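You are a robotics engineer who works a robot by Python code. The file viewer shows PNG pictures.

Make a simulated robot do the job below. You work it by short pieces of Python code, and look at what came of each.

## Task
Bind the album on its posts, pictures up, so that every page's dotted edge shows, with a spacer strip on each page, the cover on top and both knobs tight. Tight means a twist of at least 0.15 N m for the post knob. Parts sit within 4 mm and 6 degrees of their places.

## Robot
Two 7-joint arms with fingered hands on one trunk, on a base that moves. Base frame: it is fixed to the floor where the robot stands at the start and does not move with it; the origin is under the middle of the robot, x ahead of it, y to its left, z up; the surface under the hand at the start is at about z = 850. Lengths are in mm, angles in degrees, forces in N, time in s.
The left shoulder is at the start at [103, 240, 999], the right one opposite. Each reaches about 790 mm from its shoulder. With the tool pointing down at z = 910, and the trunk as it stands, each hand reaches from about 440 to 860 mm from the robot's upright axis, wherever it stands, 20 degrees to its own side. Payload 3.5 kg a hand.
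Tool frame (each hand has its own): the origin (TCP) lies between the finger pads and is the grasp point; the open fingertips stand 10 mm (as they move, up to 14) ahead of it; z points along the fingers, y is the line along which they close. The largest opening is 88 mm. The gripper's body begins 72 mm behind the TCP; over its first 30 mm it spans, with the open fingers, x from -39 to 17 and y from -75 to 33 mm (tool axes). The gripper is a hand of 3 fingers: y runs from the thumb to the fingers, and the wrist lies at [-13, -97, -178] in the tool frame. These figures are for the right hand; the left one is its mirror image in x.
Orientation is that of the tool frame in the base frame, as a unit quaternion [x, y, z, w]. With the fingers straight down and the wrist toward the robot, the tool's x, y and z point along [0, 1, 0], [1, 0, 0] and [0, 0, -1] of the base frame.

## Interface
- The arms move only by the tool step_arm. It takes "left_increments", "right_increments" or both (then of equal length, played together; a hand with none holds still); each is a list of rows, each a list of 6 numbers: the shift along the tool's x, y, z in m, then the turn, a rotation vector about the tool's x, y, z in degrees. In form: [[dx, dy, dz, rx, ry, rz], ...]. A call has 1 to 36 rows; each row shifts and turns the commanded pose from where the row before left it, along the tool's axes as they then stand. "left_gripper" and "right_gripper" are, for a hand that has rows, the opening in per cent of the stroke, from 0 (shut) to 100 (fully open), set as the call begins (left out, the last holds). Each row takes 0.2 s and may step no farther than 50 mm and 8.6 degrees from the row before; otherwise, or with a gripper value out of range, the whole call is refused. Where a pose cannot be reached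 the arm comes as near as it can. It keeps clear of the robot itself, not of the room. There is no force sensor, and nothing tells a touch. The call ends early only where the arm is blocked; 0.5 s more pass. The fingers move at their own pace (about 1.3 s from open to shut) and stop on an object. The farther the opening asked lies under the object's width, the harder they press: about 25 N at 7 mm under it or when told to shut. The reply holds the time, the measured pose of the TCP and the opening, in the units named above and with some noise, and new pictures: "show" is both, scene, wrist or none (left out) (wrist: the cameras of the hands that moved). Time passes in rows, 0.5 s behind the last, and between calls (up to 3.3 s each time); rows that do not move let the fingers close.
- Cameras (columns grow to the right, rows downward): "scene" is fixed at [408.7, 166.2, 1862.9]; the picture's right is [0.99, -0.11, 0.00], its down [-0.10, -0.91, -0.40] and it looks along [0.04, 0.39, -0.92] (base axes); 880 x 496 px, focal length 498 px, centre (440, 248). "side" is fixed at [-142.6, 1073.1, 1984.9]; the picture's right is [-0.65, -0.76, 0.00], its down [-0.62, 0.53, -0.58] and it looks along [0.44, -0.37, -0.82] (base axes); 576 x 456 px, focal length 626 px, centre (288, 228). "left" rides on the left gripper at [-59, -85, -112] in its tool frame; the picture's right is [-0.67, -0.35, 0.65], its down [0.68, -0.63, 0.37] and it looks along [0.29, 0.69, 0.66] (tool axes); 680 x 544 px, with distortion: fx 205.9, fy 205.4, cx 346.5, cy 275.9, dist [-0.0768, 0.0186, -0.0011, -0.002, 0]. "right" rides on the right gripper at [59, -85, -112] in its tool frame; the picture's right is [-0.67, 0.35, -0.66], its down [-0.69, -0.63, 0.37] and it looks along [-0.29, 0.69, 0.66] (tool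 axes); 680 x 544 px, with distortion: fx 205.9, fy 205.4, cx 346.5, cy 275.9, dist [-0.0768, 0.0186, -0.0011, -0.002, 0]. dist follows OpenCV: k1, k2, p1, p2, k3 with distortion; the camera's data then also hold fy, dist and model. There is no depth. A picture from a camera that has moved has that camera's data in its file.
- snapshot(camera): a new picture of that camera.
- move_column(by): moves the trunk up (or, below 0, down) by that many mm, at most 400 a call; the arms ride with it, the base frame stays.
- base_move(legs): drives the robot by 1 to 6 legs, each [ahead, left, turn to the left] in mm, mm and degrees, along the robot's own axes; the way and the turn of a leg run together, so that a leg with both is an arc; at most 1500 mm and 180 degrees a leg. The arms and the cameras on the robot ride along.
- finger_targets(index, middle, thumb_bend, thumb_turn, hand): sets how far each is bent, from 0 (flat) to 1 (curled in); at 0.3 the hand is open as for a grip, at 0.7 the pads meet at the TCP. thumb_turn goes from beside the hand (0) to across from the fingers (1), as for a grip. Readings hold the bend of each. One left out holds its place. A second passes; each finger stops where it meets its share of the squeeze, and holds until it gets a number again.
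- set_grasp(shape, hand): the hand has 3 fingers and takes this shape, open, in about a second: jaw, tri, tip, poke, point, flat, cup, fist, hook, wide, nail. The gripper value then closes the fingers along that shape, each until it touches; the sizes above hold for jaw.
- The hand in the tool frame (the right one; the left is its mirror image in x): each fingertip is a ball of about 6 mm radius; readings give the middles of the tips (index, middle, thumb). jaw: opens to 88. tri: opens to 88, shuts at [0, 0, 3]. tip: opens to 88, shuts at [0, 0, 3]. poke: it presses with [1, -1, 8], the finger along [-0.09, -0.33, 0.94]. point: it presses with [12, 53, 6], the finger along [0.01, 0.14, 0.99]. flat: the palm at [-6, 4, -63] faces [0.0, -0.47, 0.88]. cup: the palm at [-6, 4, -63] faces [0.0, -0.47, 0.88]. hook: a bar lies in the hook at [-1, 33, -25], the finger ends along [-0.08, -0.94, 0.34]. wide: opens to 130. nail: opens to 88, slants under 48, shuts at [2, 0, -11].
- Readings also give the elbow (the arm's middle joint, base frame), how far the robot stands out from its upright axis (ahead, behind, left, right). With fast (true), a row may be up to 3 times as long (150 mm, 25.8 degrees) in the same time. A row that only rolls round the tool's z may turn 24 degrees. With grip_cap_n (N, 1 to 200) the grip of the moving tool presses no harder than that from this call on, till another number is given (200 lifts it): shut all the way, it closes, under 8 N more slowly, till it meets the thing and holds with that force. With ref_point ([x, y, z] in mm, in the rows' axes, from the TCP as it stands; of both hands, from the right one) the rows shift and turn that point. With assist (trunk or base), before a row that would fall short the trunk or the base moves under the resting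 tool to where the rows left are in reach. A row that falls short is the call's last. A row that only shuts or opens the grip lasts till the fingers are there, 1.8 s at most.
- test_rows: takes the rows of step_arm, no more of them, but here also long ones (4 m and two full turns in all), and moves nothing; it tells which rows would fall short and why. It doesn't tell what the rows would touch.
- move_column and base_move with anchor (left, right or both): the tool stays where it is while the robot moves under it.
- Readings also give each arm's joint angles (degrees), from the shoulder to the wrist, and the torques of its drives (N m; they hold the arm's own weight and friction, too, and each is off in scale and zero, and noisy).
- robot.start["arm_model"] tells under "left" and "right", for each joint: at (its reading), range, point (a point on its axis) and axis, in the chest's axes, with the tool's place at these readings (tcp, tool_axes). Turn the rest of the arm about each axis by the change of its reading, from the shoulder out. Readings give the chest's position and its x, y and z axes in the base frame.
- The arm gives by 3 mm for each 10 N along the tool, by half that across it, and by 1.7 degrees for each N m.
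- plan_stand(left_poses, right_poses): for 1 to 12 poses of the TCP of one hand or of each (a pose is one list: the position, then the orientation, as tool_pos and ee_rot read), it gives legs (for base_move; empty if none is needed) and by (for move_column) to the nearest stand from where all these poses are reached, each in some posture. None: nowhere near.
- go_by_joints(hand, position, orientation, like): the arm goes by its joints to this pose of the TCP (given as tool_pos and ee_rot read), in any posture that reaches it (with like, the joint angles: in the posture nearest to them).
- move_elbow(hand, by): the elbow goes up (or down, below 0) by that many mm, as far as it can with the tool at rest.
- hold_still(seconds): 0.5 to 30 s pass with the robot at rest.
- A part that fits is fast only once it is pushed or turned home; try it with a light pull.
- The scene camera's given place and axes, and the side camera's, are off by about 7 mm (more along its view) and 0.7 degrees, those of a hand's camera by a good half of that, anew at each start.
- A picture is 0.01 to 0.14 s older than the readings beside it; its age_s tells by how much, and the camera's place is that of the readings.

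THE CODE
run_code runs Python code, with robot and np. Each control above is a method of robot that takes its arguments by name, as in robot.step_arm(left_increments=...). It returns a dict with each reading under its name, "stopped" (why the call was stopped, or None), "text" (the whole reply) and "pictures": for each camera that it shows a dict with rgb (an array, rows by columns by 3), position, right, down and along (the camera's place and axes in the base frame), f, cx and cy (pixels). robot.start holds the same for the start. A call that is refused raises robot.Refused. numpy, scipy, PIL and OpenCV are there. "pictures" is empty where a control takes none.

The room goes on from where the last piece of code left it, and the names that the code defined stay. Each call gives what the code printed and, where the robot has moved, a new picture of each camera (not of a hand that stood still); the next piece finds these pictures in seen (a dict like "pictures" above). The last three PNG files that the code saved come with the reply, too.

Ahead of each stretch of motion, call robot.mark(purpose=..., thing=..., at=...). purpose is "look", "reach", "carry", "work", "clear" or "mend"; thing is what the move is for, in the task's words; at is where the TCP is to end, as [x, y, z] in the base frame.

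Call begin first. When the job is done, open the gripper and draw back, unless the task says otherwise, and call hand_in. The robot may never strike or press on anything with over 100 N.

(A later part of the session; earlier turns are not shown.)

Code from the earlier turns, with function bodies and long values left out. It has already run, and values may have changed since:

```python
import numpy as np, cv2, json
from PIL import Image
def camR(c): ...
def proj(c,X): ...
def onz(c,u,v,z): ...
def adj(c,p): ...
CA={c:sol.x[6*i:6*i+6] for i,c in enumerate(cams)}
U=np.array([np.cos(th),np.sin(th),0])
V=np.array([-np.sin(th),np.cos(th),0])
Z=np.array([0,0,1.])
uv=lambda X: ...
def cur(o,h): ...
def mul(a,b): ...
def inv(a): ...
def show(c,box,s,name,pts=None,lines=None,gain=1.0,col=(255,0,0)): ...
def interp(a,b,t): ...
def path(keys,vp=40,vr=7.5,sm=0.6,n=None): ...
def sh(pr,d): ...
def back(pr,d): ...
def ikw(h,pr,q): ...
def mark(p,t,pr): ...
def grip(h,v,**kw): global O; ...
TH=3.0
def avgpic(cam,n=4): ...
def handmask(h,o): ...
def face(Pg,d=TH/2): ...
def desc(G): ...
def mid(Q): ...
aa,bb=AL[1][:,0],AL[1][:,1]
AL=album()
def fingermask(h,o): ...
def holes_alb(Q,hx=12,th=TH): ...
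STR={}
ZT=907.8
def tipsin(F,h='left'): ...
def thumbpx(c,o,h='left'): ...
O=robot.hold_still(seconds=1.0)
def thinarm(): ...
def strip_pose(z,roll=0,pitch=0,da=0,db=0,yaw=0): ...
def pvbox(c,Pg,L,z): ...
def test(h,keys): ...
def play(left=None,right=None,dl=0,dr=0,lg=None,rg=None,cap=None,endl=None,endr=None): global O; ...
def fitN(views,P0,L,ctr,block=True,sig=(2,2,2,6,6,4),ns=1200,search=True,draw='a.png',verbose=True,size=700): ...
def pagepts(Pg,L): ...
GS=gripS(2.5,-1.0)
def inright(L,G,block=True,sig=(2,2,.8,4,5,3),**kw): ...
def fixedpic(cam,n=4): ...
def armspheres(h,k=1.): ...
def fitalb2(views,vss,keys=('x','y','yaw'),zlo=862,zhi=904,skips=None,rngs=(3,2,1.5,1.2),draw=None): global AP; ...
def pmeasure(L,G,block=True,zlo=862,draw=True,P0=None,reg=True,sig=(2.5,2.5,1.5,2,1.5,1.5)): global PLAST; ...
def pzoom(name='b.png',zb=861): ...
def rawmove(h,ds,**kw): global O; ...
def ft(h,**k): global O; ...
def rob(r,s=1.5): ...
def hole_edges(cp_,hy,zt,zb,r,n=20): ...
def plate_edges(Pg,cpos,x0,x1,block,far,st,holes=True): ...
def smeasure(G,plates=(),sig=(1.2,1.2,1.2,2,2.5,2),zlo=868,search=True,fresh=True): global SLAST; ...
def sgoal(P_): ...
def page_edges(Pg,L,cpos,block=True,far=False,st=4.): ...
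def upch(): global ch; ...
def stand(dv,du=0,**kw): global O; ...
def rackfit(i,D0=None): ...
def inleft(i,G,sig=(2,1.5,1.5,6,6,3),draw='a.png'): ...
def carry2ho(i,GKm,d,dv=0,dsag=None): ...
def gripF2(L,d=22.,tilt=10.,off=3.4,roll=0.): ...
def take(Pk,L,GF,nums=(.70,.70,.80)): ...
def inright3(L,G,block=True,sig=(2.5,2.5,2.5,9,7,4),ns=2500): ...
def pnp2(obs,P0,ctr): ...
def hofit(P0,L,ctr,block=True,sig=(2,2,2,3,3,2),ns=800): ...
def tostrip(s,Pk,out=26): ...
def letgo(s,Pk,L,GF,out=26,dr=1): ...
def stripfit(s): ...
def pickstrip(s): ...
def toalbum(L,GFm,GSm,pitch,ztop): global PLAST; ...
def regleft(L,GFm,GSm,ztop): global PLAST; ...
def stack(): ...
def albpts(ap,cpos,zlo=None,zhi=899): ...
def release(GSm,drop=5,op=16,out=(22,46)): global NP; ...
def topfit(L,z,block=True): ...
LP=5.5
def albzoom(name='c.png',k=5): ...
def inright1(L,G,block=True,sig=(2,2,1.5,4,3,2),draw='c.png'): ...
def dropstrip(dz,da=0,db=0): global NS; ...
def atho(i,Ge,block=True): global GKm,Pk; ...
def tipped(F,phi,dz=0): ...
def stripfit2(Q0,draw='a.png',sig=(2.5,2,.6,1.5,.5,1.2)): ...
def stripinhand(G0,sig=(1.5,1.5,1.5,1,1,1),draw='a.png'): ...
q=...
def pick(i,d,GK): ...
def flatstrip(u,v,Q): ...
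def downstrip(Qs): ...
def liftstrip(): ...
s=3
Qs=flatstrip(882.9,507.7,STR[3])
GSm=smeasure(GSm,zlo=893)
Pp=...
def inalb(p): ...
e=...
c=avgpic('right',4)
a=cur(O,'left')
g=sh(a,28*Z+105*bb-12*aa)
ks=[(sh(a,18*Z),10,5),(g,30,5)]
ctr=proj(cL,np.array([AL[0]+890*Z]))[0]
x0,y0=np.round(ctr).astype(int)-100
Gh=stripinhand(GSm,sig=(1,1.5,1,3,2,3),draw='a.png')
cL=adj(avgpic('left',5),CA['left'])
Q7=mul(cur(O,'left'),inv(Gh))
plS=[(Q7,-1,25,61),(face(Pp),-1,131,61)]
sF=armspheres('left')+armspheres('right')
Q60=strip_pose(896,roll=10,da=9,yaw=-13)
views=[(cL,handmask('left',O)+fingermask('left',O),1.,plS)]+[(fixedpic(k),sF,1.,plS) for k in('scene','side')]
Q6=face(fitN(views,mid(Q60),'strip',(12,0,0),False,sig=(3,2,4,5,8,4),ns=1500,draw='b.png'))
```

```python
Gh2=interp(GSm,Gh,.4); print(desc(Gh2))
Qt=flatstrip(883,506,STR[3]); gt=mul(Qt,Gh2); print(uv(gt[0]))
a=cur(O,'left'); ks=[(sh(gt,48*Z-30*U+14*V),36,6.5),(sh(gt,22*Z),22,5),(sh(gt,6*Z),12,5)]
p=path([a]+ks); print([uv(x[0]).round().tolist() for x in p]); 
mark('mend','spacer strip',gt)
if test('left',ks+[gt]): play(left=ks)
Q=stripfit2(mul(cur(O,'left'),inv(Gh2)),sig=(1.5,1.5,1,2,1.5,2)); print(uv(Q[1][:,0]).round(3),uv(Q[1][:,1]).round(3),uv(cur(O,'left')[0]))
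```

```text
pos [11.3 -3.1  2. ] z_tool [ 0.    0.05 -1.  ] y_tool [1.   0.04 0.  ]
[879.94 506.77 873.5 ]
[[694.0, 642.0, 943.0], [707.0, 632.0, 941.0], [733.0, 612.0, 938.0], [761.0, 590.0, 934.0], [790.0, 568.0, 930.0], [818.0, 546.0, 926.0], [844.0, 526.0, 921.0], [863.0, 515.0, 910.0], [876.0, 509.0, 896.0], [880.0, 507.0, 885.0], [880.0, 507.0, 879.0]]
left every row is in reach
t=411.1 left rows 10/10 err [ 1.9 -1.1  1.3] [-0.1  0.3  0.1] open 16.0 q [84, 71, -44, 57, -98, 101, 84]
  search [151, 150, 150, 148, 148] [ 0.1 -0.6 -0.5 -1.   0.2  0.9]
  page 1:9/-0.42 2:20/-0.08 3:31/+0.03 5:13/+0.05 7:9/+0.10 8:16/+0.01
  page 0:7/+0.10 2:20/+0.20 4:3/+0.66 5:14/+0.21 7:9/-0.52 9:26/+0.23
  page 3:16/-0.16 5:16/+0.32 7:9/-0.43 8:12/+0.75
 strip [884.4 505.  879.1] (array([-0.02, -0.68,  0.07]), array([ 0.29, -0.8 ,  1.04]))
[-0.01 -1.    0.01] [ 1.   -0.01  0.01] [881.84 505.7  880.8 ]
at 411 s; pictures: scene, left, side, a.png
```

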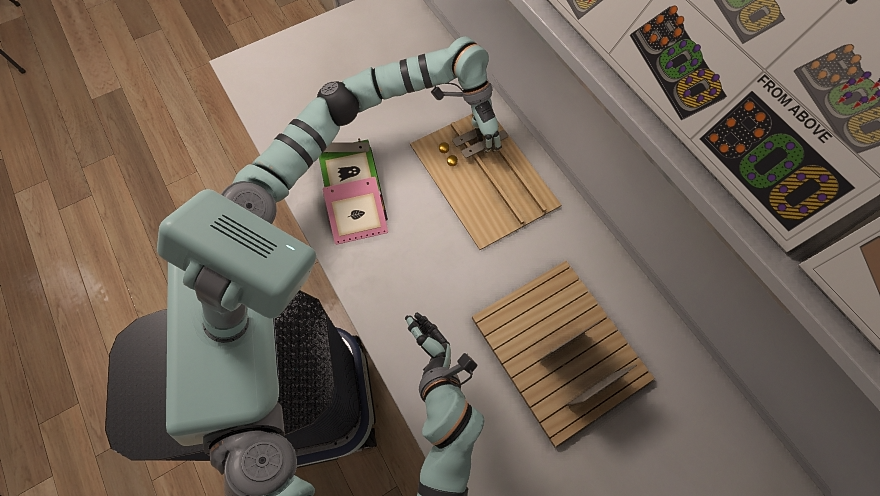

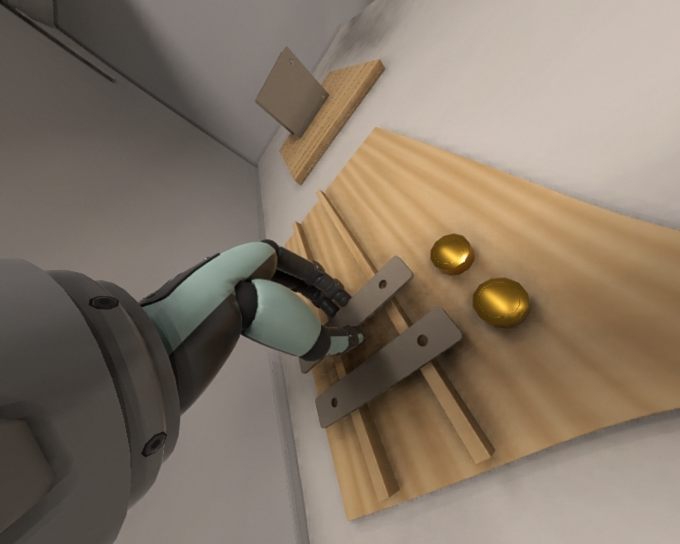

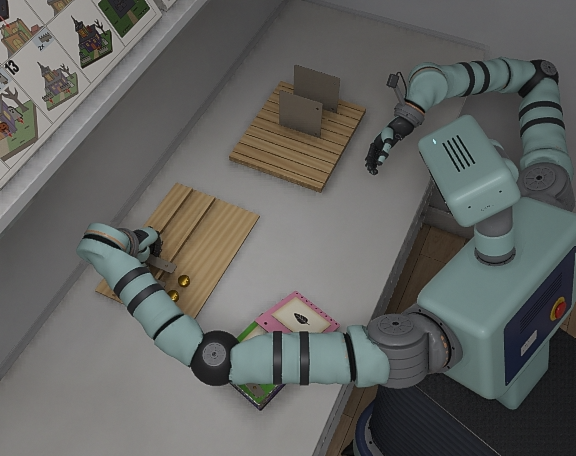

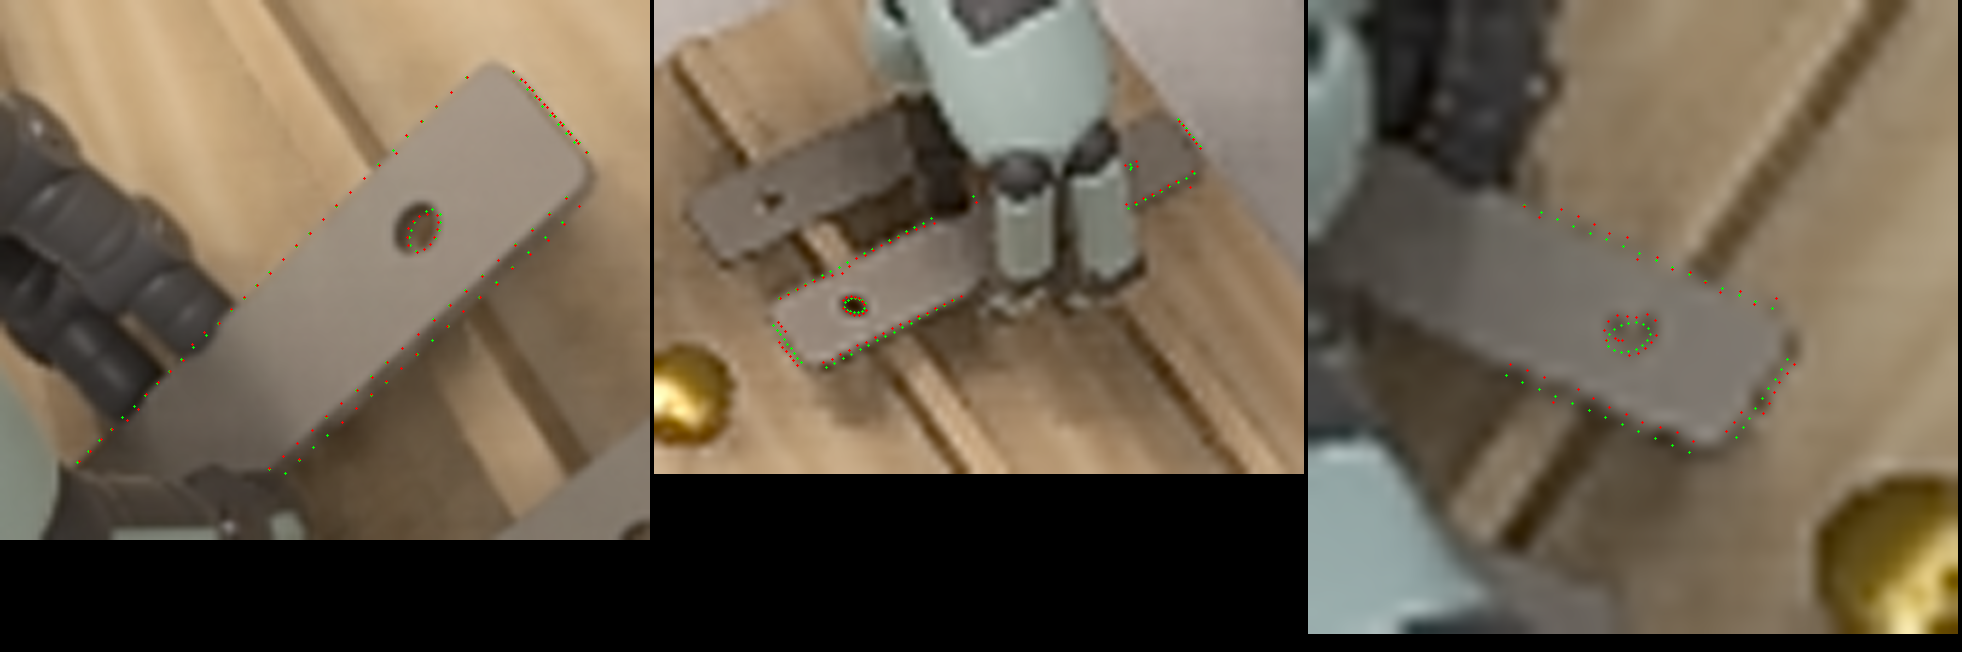

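```python
rawmove('left',[-3*Z,-3*Z,-1.3*Z]); print(uv(cur(O,'left')[0]))
grip('left',32); a=cur(O,'left')
hv=mul(strip_pose(932,da=2,db=62,yaw=-6),GS)
mark('mend','spacer strip',mul(Q6,GS))
ks=[(sh(a,30*Z),18,5),(sh(a,62*Z-45*U+25*V),36,6.5),(hv,34,6.5)]
if test('left',ks): play(left=ks)
cL=adj(avgpic('left',5),CA['left']); ctr=proj(cL,np.array([AL[0]+890*Z]))[0]; x0,y0=np.round(ctr).astype(int)-110
show(cL,(x0,y0,x0+220,y0+220),5,'a.png',gain=1.3)
```

```text
t=412.1 None moved [-1.2 -0.2 -7.7]
[881.98 506.96 873.1 ]
t=413.2 None [882.12 507.   873.1 ] open 24.8 [[-4.5, 20.2, 4.6], [9.5, 19.7, 3.4], [0.6, -20.9, 3.3]] [0.57, 0.57, 0.59, 1.0]
left every row is in reach
t=415.8 left rows 11/11 err [-0.  -2.7  2.6] [-0.   0.4 -0.2] open 24.8 q [56, 129, -47, 103, -50, 97, 49]
at 416 s; pictures: scene, left, side, a.png
```

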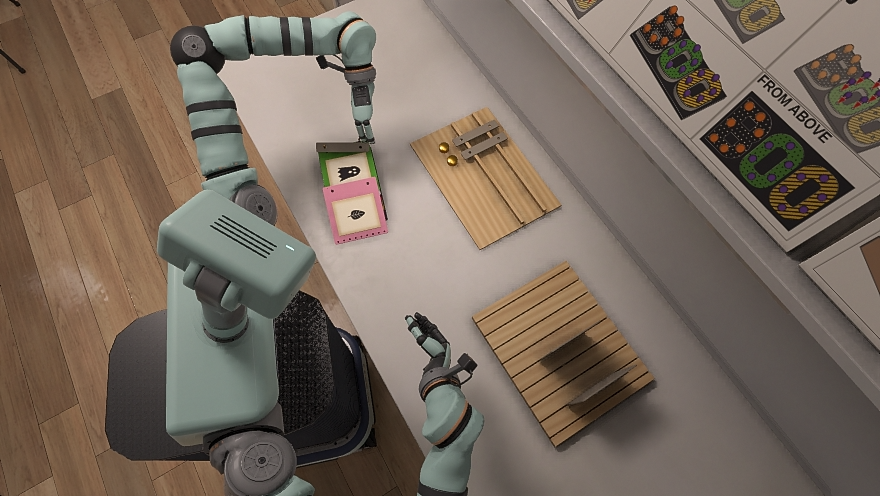

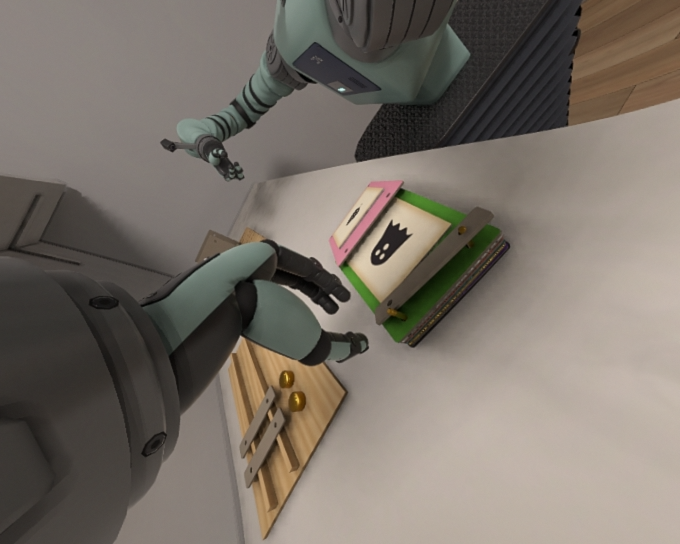

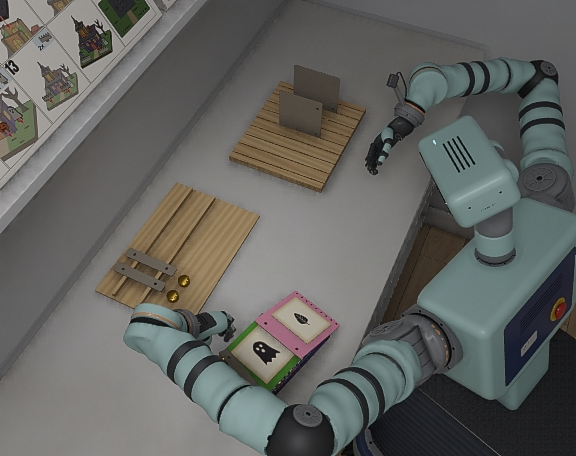

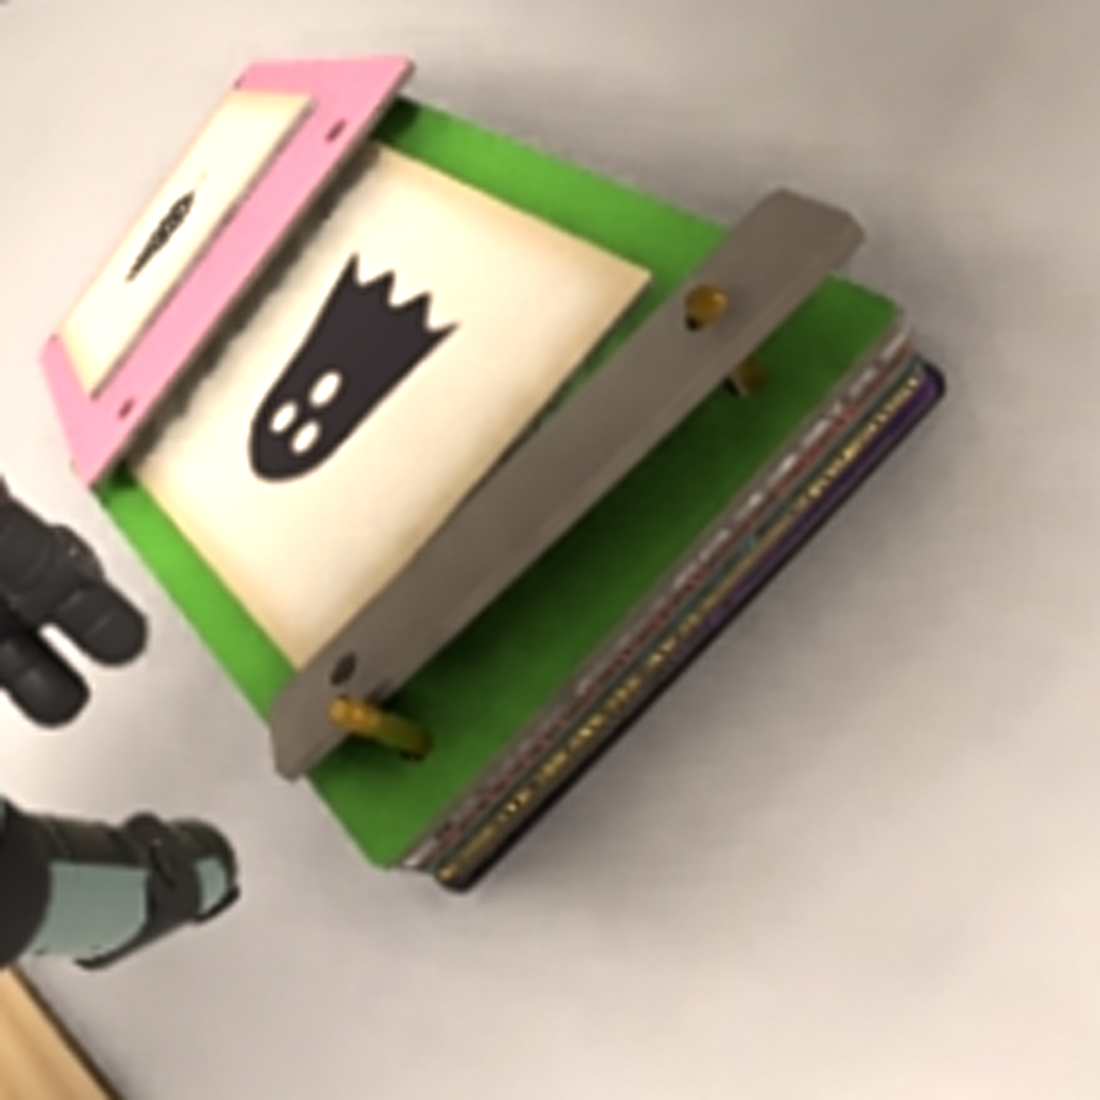

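```python
AL_keep=(AL[0].copy(),AL[1].copy())
cL=adj(avgpic('left',6),CA['left']); plS=[(Q6,-3,27,62),(face(Pp),-2,132,62)]
sF=armspheres('left')+armspheres('right'); vs=[(cL,handmask('left',O)+fingermask('left',O),plS)]+[(fixedpic(k),sF,plS) for k in('scene','side')]
cs_=fitalb2(vs,[(1.2,1.2,.5,.12,.12,.12)]+[(.1,.1,.1,.001,.001,.001)]*2,zlo=887,zhi=906,skips=[(),(4,5,6,7),(4,5,6,7)],draw='b.png')
print(inalb(AL_keep[0]))
D6=mul((cs_[0]['position'],camR(cs_[0])),inv((cL['position'],camR(cL)))); print('cam shift',((cs_[0]['position']-cL['position'])@AL[1]).round(2))
views=[(cs_[0],vs[0][1],1.)]+[(c,thinarm(),1.) for c in cs_[1:]]
for Q60 in (Q6,strip_pose(898,roll=8,pitch=-15,da=7,yaw=-10)):
    Q6n=face(fitN(views,mid(Q60),'strip',(12,0,0),False,sig=(2,2,3,4,8,3),ns=2500,draw='a.png')); h,pi,ro=holes_alb(Q6n); print(h.round(1),pi,ro)
```

```text
alb 0:38/+0.02 4:1/+0.19 5:1/-0.05 6:7/+0.04 7:3/+0.11 8:9/-0.15 9:9/+0.17 cam [-0.23  0.8   0.2  -0.02 -0.08  0.05]
  alb 2:64/-0.01 cam [-0.02  0.01 -0.   -0.   -0.   -0.  ]
  alb 1:43/-0.03 cam [-0.01 -0.01  0.    0.   -0.    0.  ]
  album shift [-1.33  0.05] yaw -0.01
[1.3, -0.0, 0.0]
cam shift [-0.2   0.79 -0.24]
  search [247, 247, 247, 247, 247] [-0.2 -0.3 -0.3  0.5 -0.2  0.5]
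  page 0:8/-0.12 1:9/-0.03 2:44/+0.25 3:45/-0.10 4:8/-0.08 5:8/+0.16 8:45/-0.16
  page 1:9/-0.03 2:40/+0.23 4:16/-0.14 5:16/-0.21 6:9/-0.37 9:44/+0.17
[[ -0.3   0.2 901. ]
 [ 12.5  -1.4 891.9]] -26.33030441432901 6.512994579309767
  search [251, 250, 250, 250, 244] [-0.4 -1.  -2.3  1.4  7.1  1.6]
  page 0:8/-0.13 1:9/-0.03 2:44/+0.25 3:45/-0.09 4:8/-0.08 5:8/+0.16 8:45/-0.15
  page 1:9/-0.03 2:40/+0.22 4:16/-0.14 5:15/-0.22 6:9/-0.37 9:44/+0.18
[[ -0.3   0.2 901. ]
 [ 12.5  -1.4 891.9]] -26.315265374828254 6.5063845400434595
at 416 s; pictures: b.png, a.png
```

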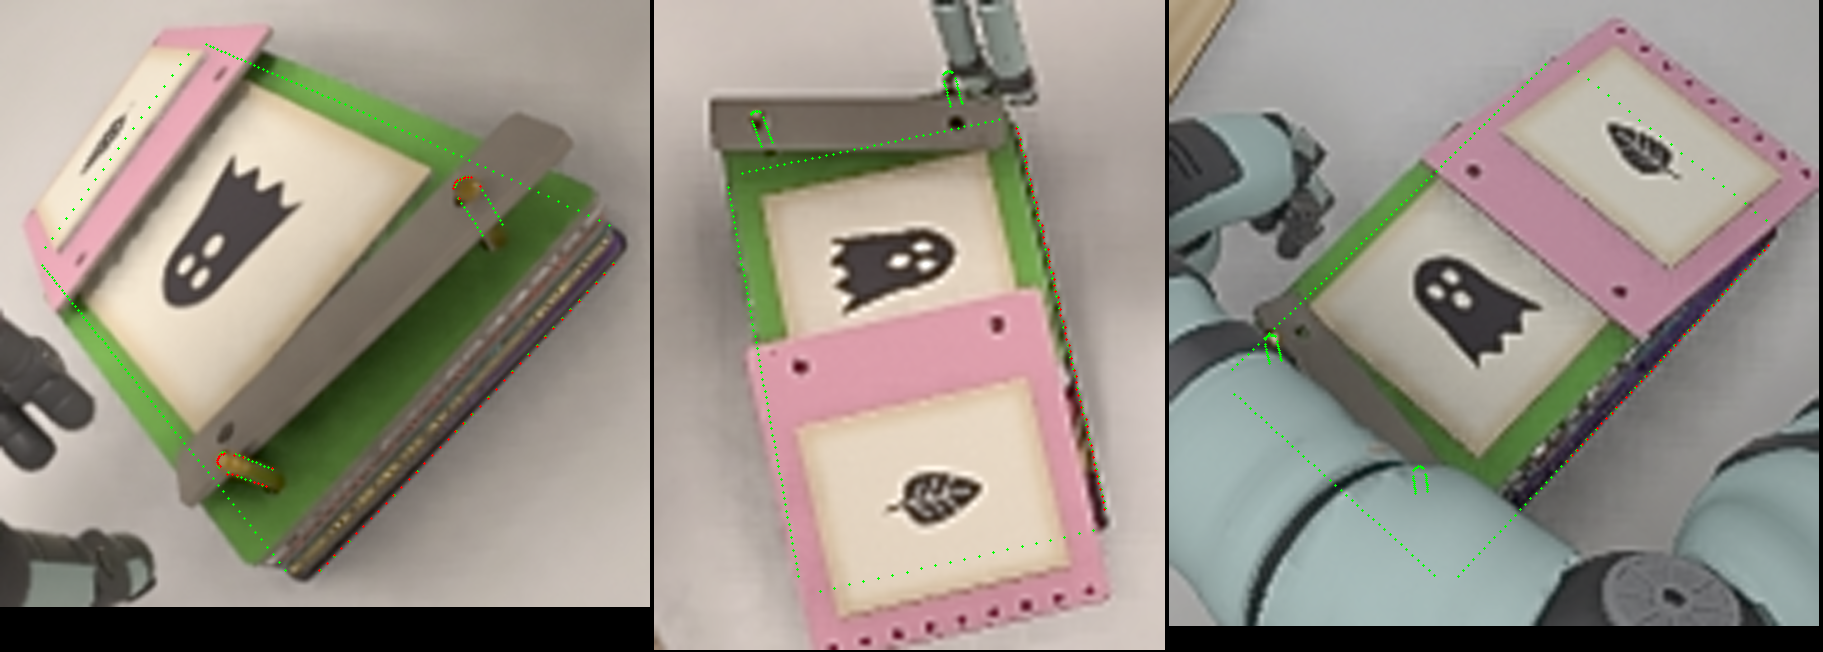

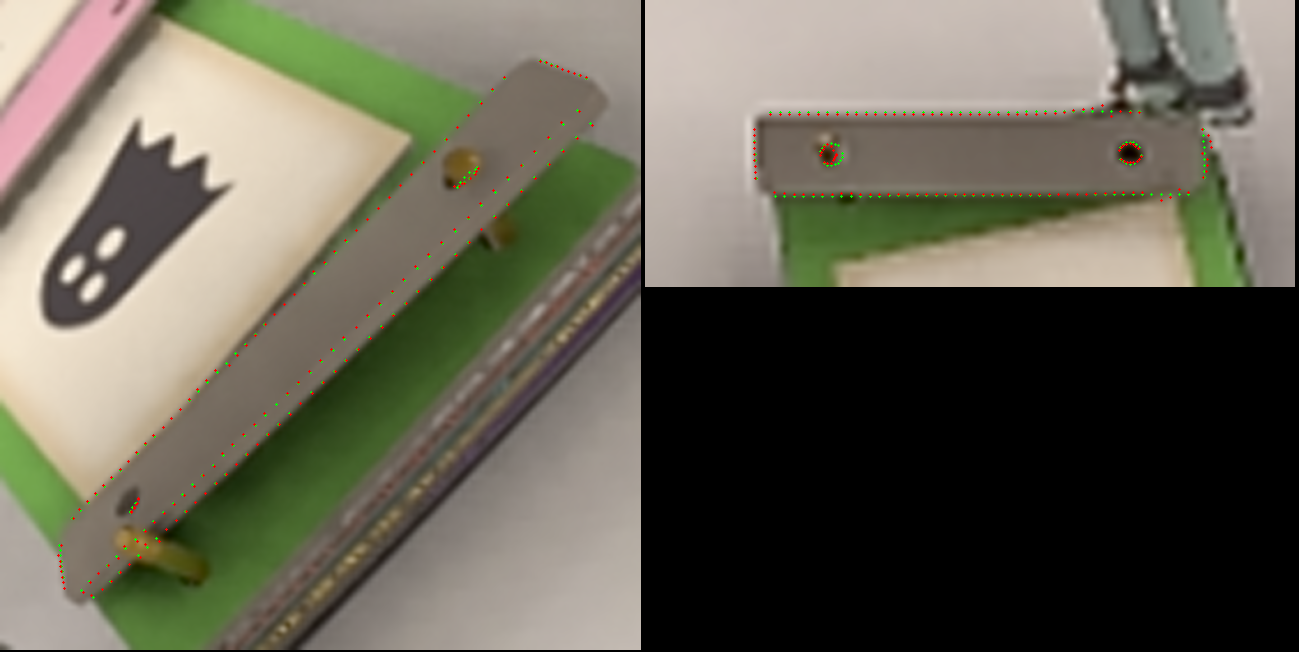

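```python
c=cs_[0]
for px in((652,273),(300,668),(372,141),(128,462)):
    print(inalb(onz(c,x0+(px[0]+.5)/5-.5,y0+(px[1]+.5)/5-.5,886.5)))
print('strip corners',[inalb(Q6n[0]+Q6n[1]@np.array([x,y,-3])) for x,y in((0,-60),(24,-60),(24,60),(0,60))])
tips32=np.array(O['left_fingertips']); print(tips32)
for dt in(0,-12,-20,-30):
    G=(GS[0]+np.array([0,dt,1.2]),GS[1]); g=mul(Q6n,G)
    print(dt,[inalb(g[0]+g[1]@t_) for t_ in tips32])
G6=(GS[0]+np.array([0,-14,1.2]),GS[1]); g6=mul(inv(D6),mul(Q6n,G6))
q,e=ikw('left',g6,O['left_joint angles']); print(np.round(q),e)
test('left',[back(g6,22),g6])
```

```text
Traceback (most recent call last):
  File "code253", line 3, in <module>
    print(inalb(onz(c,x0+(px[0]+.5)/5-.5,y0+(px[1]+.5)/5-.5,886.5)))
                ~~~^^^^^^^^^^^^^^^^^^^^^^^^^^^^^^^^^^^^^^^^^^^^^^^
  File "code3", line 24, in onz
    o,d=ray(c,u,v); return o+d*(z-o[2])/d[2]
        ~~~^^^^^^^
TypeError: 'numpy.ndarray' object is not callable
at 416 s; pictures: none, as the robot has not moved
```

```python
def ray(c,u,v):
    K=np.array([[c['f'],0,c['cx']],[0,c.get('fy',c['f']),c['cy']],[0,0,1.]])
    p=cv2.undistortPointsIter(np.array([[[u,v]]],float),K,np.array(c.get('dist',[0,0,0,0,0]),float),None,None,(cv2.TERM_CRITERIA_COUNT,40,0))[0,0]
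    d=camR(c)@np.array([p[0],p[1],1.]); return np.array(c['position'],float),d/np.linalg.norm(d)
c=cs_[0]
for px in((652,273),(300,668),(372,141),(128,462)):
    print(inalb(onz(c,x0+(px[0]+.5)/5-.5,y0+(px[1]+.5)/5-.5,886.5)))
print('strip corners',[inalb(Q6n[0]+Q6n[1]@np.array([x,y,-3])) for x,y in((0,-60),(24,-60),(24,60),(0,60))])
tips32=np.array(O['left_fingertips']); print(tips32)
for dt in(0,-12,-20,-30):
    G=(GS[0]+np.array([0,dt,1.2]),GS[1]); g=mul(Q6n,G)
    print(dt,[inalb(g[0]+g[1]@t_) for t_ in tips32])
G6=(GS[0]+np.array([0,-14,1.2]),GS[1]); g6=mul(inv(D6),mul(Q6n,G6))
q,e=ikw('left',g6,O['left_joint angles']); print(np.round(q),e)
test('left',[back(g6,22),g6])
```

```text
[24.5, -46.4, 886.5]
[26.9, 47.2, 886.5]
[106.1, -46.2, 886.5]
[105.7, 47.3, 886.5]
strip corners [[-14.0, -57.1, 908.6], [7.0, -61.8, 897.9], [26.2, 55.9, 884.3], [5.2, 60.6, 895.0]]
[[ -4.5  20.2   4.6]
 [  9.5  19.7   3.4]
 [  0.6 -20.9   3.3]]
0 [[22.7, -10.8, 888.1], [25.3, 3.0, 888.3], [-11.8, 2.1, 907.1]]
-12 [[20.8, -22.6, 889.4], [23.4, -8.8, 889.7], [-13.7, -9.6, 908.4]]
-20 [[19.5, -30.4, 890.3], [22.1, -16.6, 890.6], [-15.0, -17.5, 909.3]]
-30 [[17.9, -40.2, 891.5], [20.5, -26.4, 891.7], [-16.6, -27.3, 910.5]]
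[ 52. 144. -45. 129. -63.  81.  64.] 0.03229779541993102
left every row is in reach
at 416 s; pictures: scene, side
```

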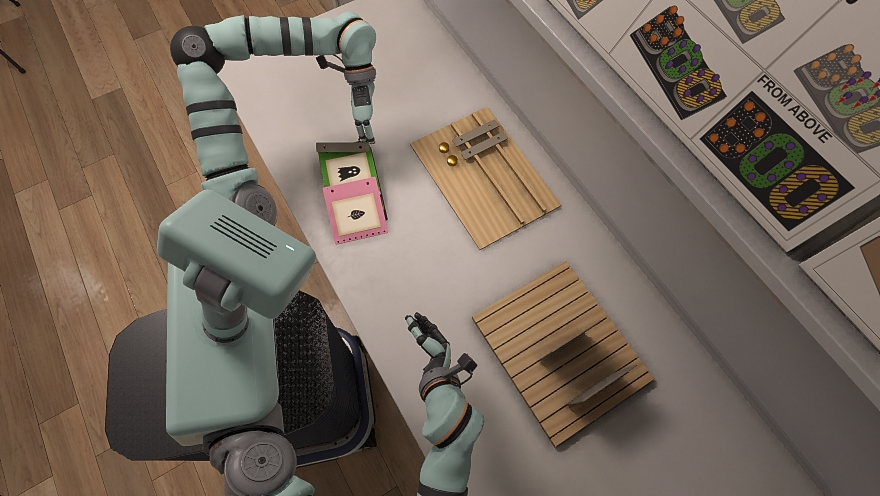

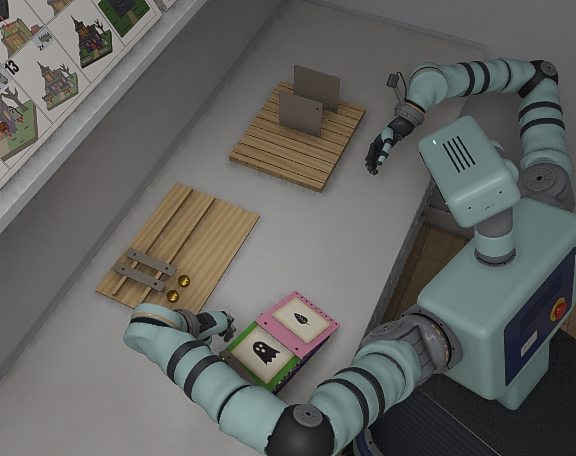

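```python
G6=(GS[0]+np.array([-.6,-23,1.2]),GS[1]); g6=mul(inv(D6),mul(Q6n,G6))
mark('mend','spacer strip',g6)
ks=[(back(g6,30),26,6),(back(g6,11),12,5)]
if test('left',ks+[g6]): play(left=ks)
def m6(Q0,sig=(1,1,1,2,3,1.5)):
    cL=adj(avgpic('left',6),CA['left']); plS=[(Q0,-3,27,62),(face(Pp),-2,132,62)]
    sF=armspheres('left')+armspheres('right'); vs=[(cL,handmask('left',O)+fingermask('left',O),plS)]+[(fixedpic(k),sF,plS) for k in('scene','side')]
    cs_=fitalb2(vs,[(1.2,1.2,.5,.12,.12,.12)]+[(.1,.1,.1,.001,.001,.001)]*2,zlo=887,zhi=906,skips=[(),(4,5,6,7),(4,5,6,7)],draw='b.png')
    D=mul((cs_[0]['position'],camR(cs_[0])),inv((cL['position'],camR(cL)))); print('cam shift',((cs_[0]['position']-cL['position'])@AL[1]).round(2))
    views=[(cs_[0],[(mul(D,(p,np.eye(3)))[0],r) for p,r in thumbpx(None,O)],1.)]+[(c,thinarm(),1.) for c in cs_[1:]]
    Q=face(fitN(views,mid(Q0),'strip',(12,0,0),False,sig=sig,ns=1200,draw='a.png')); h,pi,ro=holes_alb(Q); print(h.round(1).tolist(),round(pi,1),round(ro,1))
    G=mul(inv(Q),mul(D,cur(O,'left'))); print(desc(G),tipsin(mul(inv(D),Q))); return Q,D,G
Q6b,D6b,G_=m6(Q6n)
```

```text
left every row is in reach
t=418.5 left rows 8/8 err [ 0.6  2.  -1.5] [-0.3 -0.3  0.2] open 24.8 q [68, 141, -52, 131, -72, 92, 66]
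  alb 1:43/-0.05 4:1/-0.17 5:2/-0.24 6:2/-0.52 7:2/-0.61 8:9/-0.08 9:9/+0.06 cam [-0.48  1.03 -0.13 -0.14 -0.09  0.02]
  alb 2:64/+0.04 cam [ 0.01 -0.    0.    0.    0.    0.  ]
  alb 1:21/+0.06 cam [ 0.02  0.01 -0.   -0.    0.   -0.  ]
  album shift [1.44 0.04] yaw -0.02
cam shift [-0.3   1.09  0.19]
  search [126, 122, 122, 122, 122] [ 0.2  0.4  0.2  0.5 -2.   0.4]
  page 0:6/+0.22 1:8/-0.24 2:17/+0.17 3:23/+0.04 5:11/+0.31 7:7/+0.72 8:17/+0.02
  page 1:5/+0.00 2:21/+0.04 4:16/-0.11 6:9/-0.19 9:20/+0.17
[[-0.9, 0.0, 901.4], [11.5, -1.4, 892.6]] -26.9 6.3
pos [  9.1 -25.4   9.9] z_tool [ 0.01  0.04 -1.  ] y_tool [ 1.   -0.01  0.01] [[29.3, -29.9, 5.4], [28.9, -15.9, 7.1], [-11.7, -24.5, 6.4]]
at 419 s; pictures: scene, left, side, b.png, a.png
```

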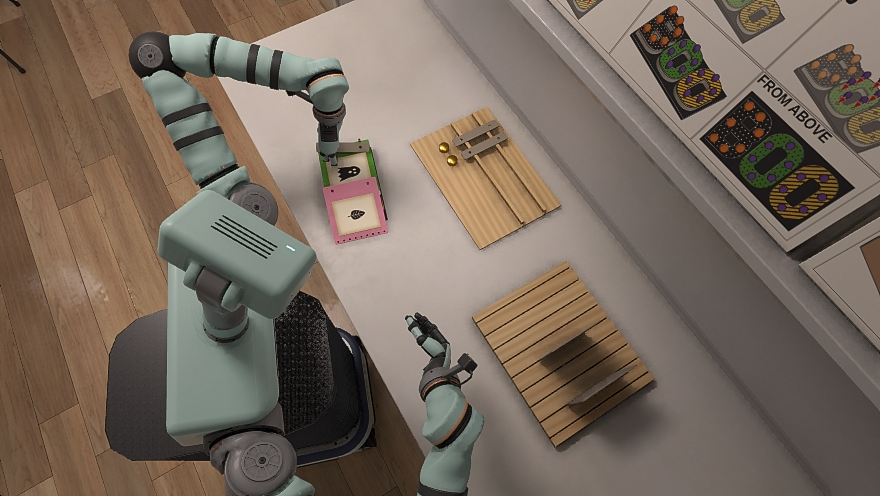

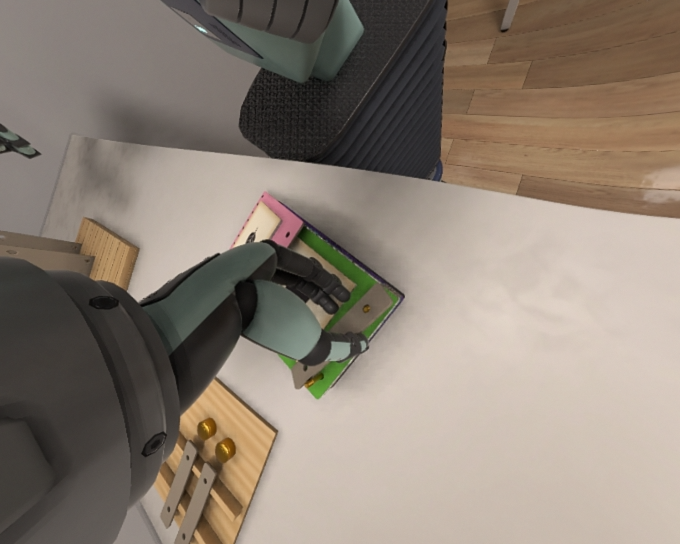

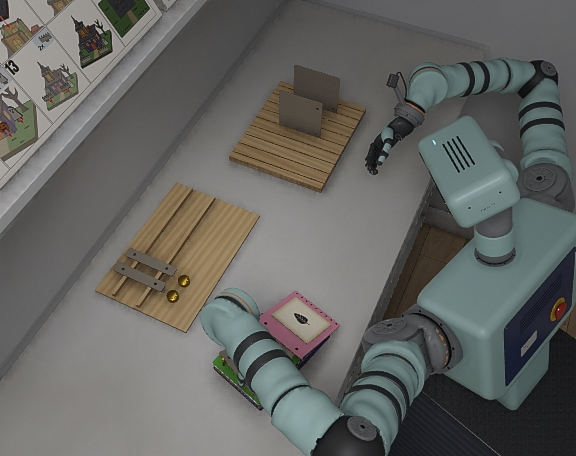

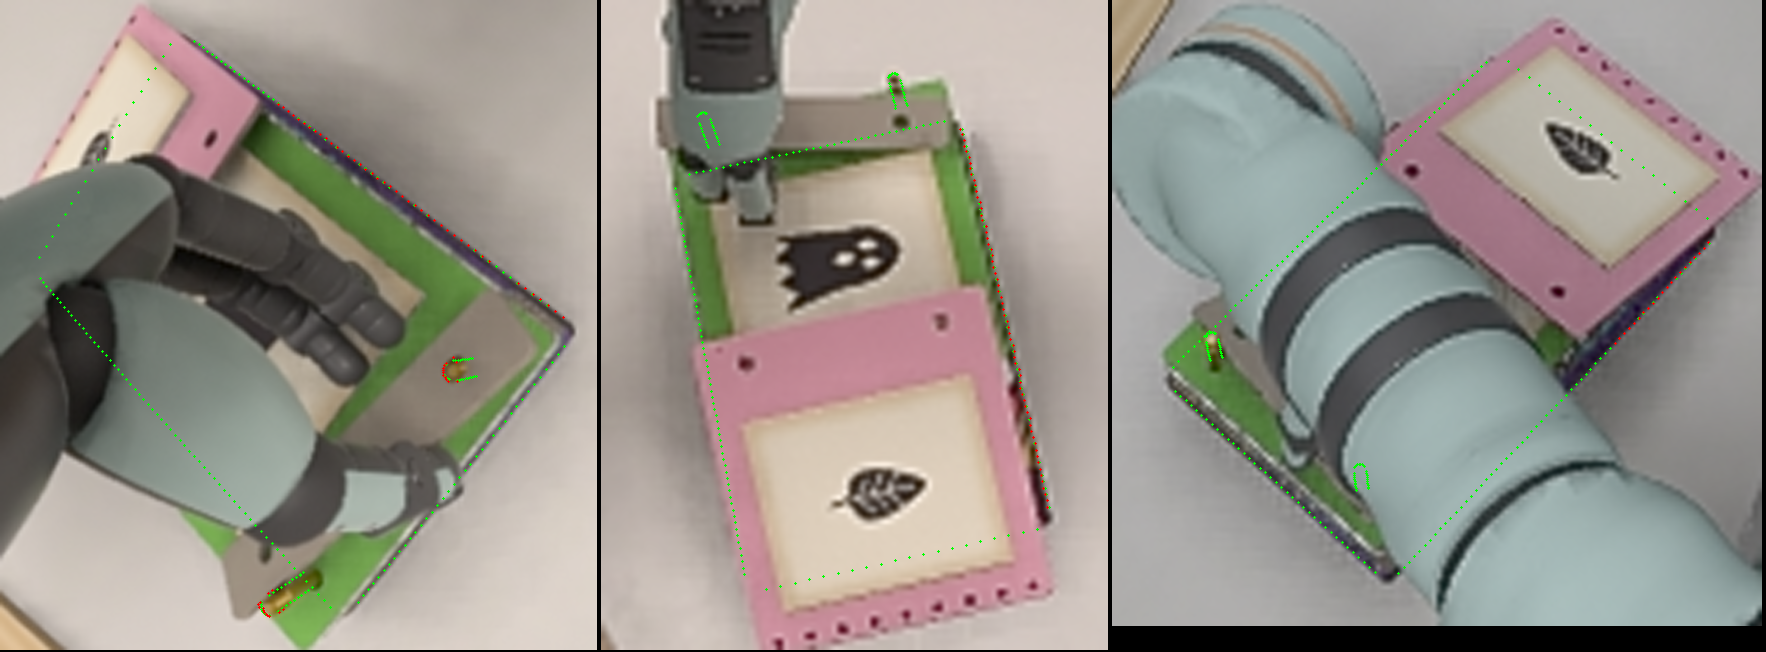

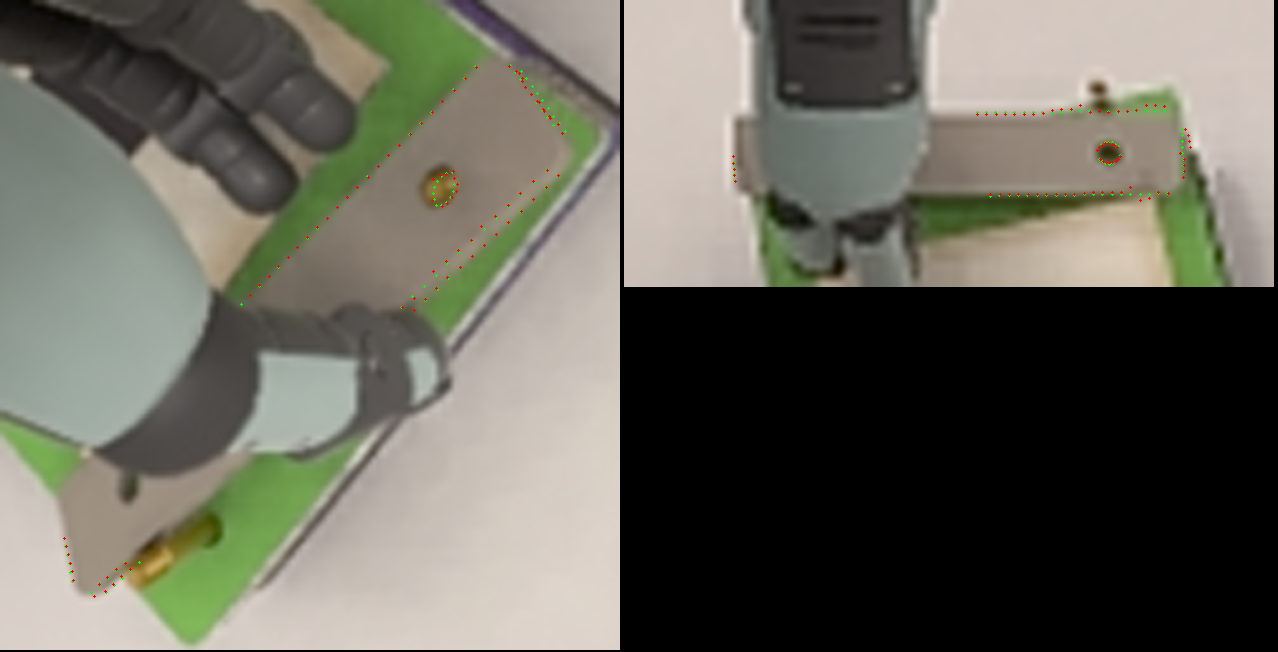

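```python
R_=cur(O,'left')[1]
rawmove('left',[R_@np.array([0,2.1,1.]),R_@np.array([0,0,3.5]),R_@np.array([0,0,3.1])])
Q6b,D6b,G_=m6(Q6b); print(O['left_fingertips'])
```

```text
t=419.5 None moved [ 0.6 -2.  -6.9]
  alb 1:43/-0.03 5:1/-0.69 6:5/+0.74 7:2/-0.17 8:9/-0.03 9:9/+0.01 cam [-0.52  0.91  0.26 -0.03 -0.04  0.04]
  alb 2:64/+0.01 cam [ 0. -0.  0.  0.  0. -0.]
  alb 1:22/+0.04 cam [ 0.01  0.01 -0.   -0.    0.   -0.  ]
  album shift [-0.99 -0.19] yaw 0.09
cam shift [-0.07  1.07 -0.14]
  search [129, 128, 128, 127, 127] [-0.3  0.1 -1.2  0.6 -2.2 -0.8]
  page 0:9/+0.03 1:7/-0.69 2:19/+0.08 3:21/-0.02 5:10/+0.20 7:7/+0.33 8:18/-0.03
  page 2:21/+0.12 4:16/-0.03 6:9/-0.10 9:21/+0.11
[[-0.7, 0.4, 899.6], [11.8, -1.0, 891.7]] -25.6 5.7
pos [ 13.9 -26.8   5.6] z_tool [-0.01  0.03 -1.  ] y_tool [ 1.   -0.02 -0.01] [[33.9, -31.5, 0.6], [33.7, -17.5, 2.2], [-7.1, -25.8, 2.5]]
[[-4.5, 20.2, 4.6], [9.5, 19.7, 3.4], [0.6, -20.9, 3.3]]
at 419 s; pictures: scene, left, side, b.png, a.png
```

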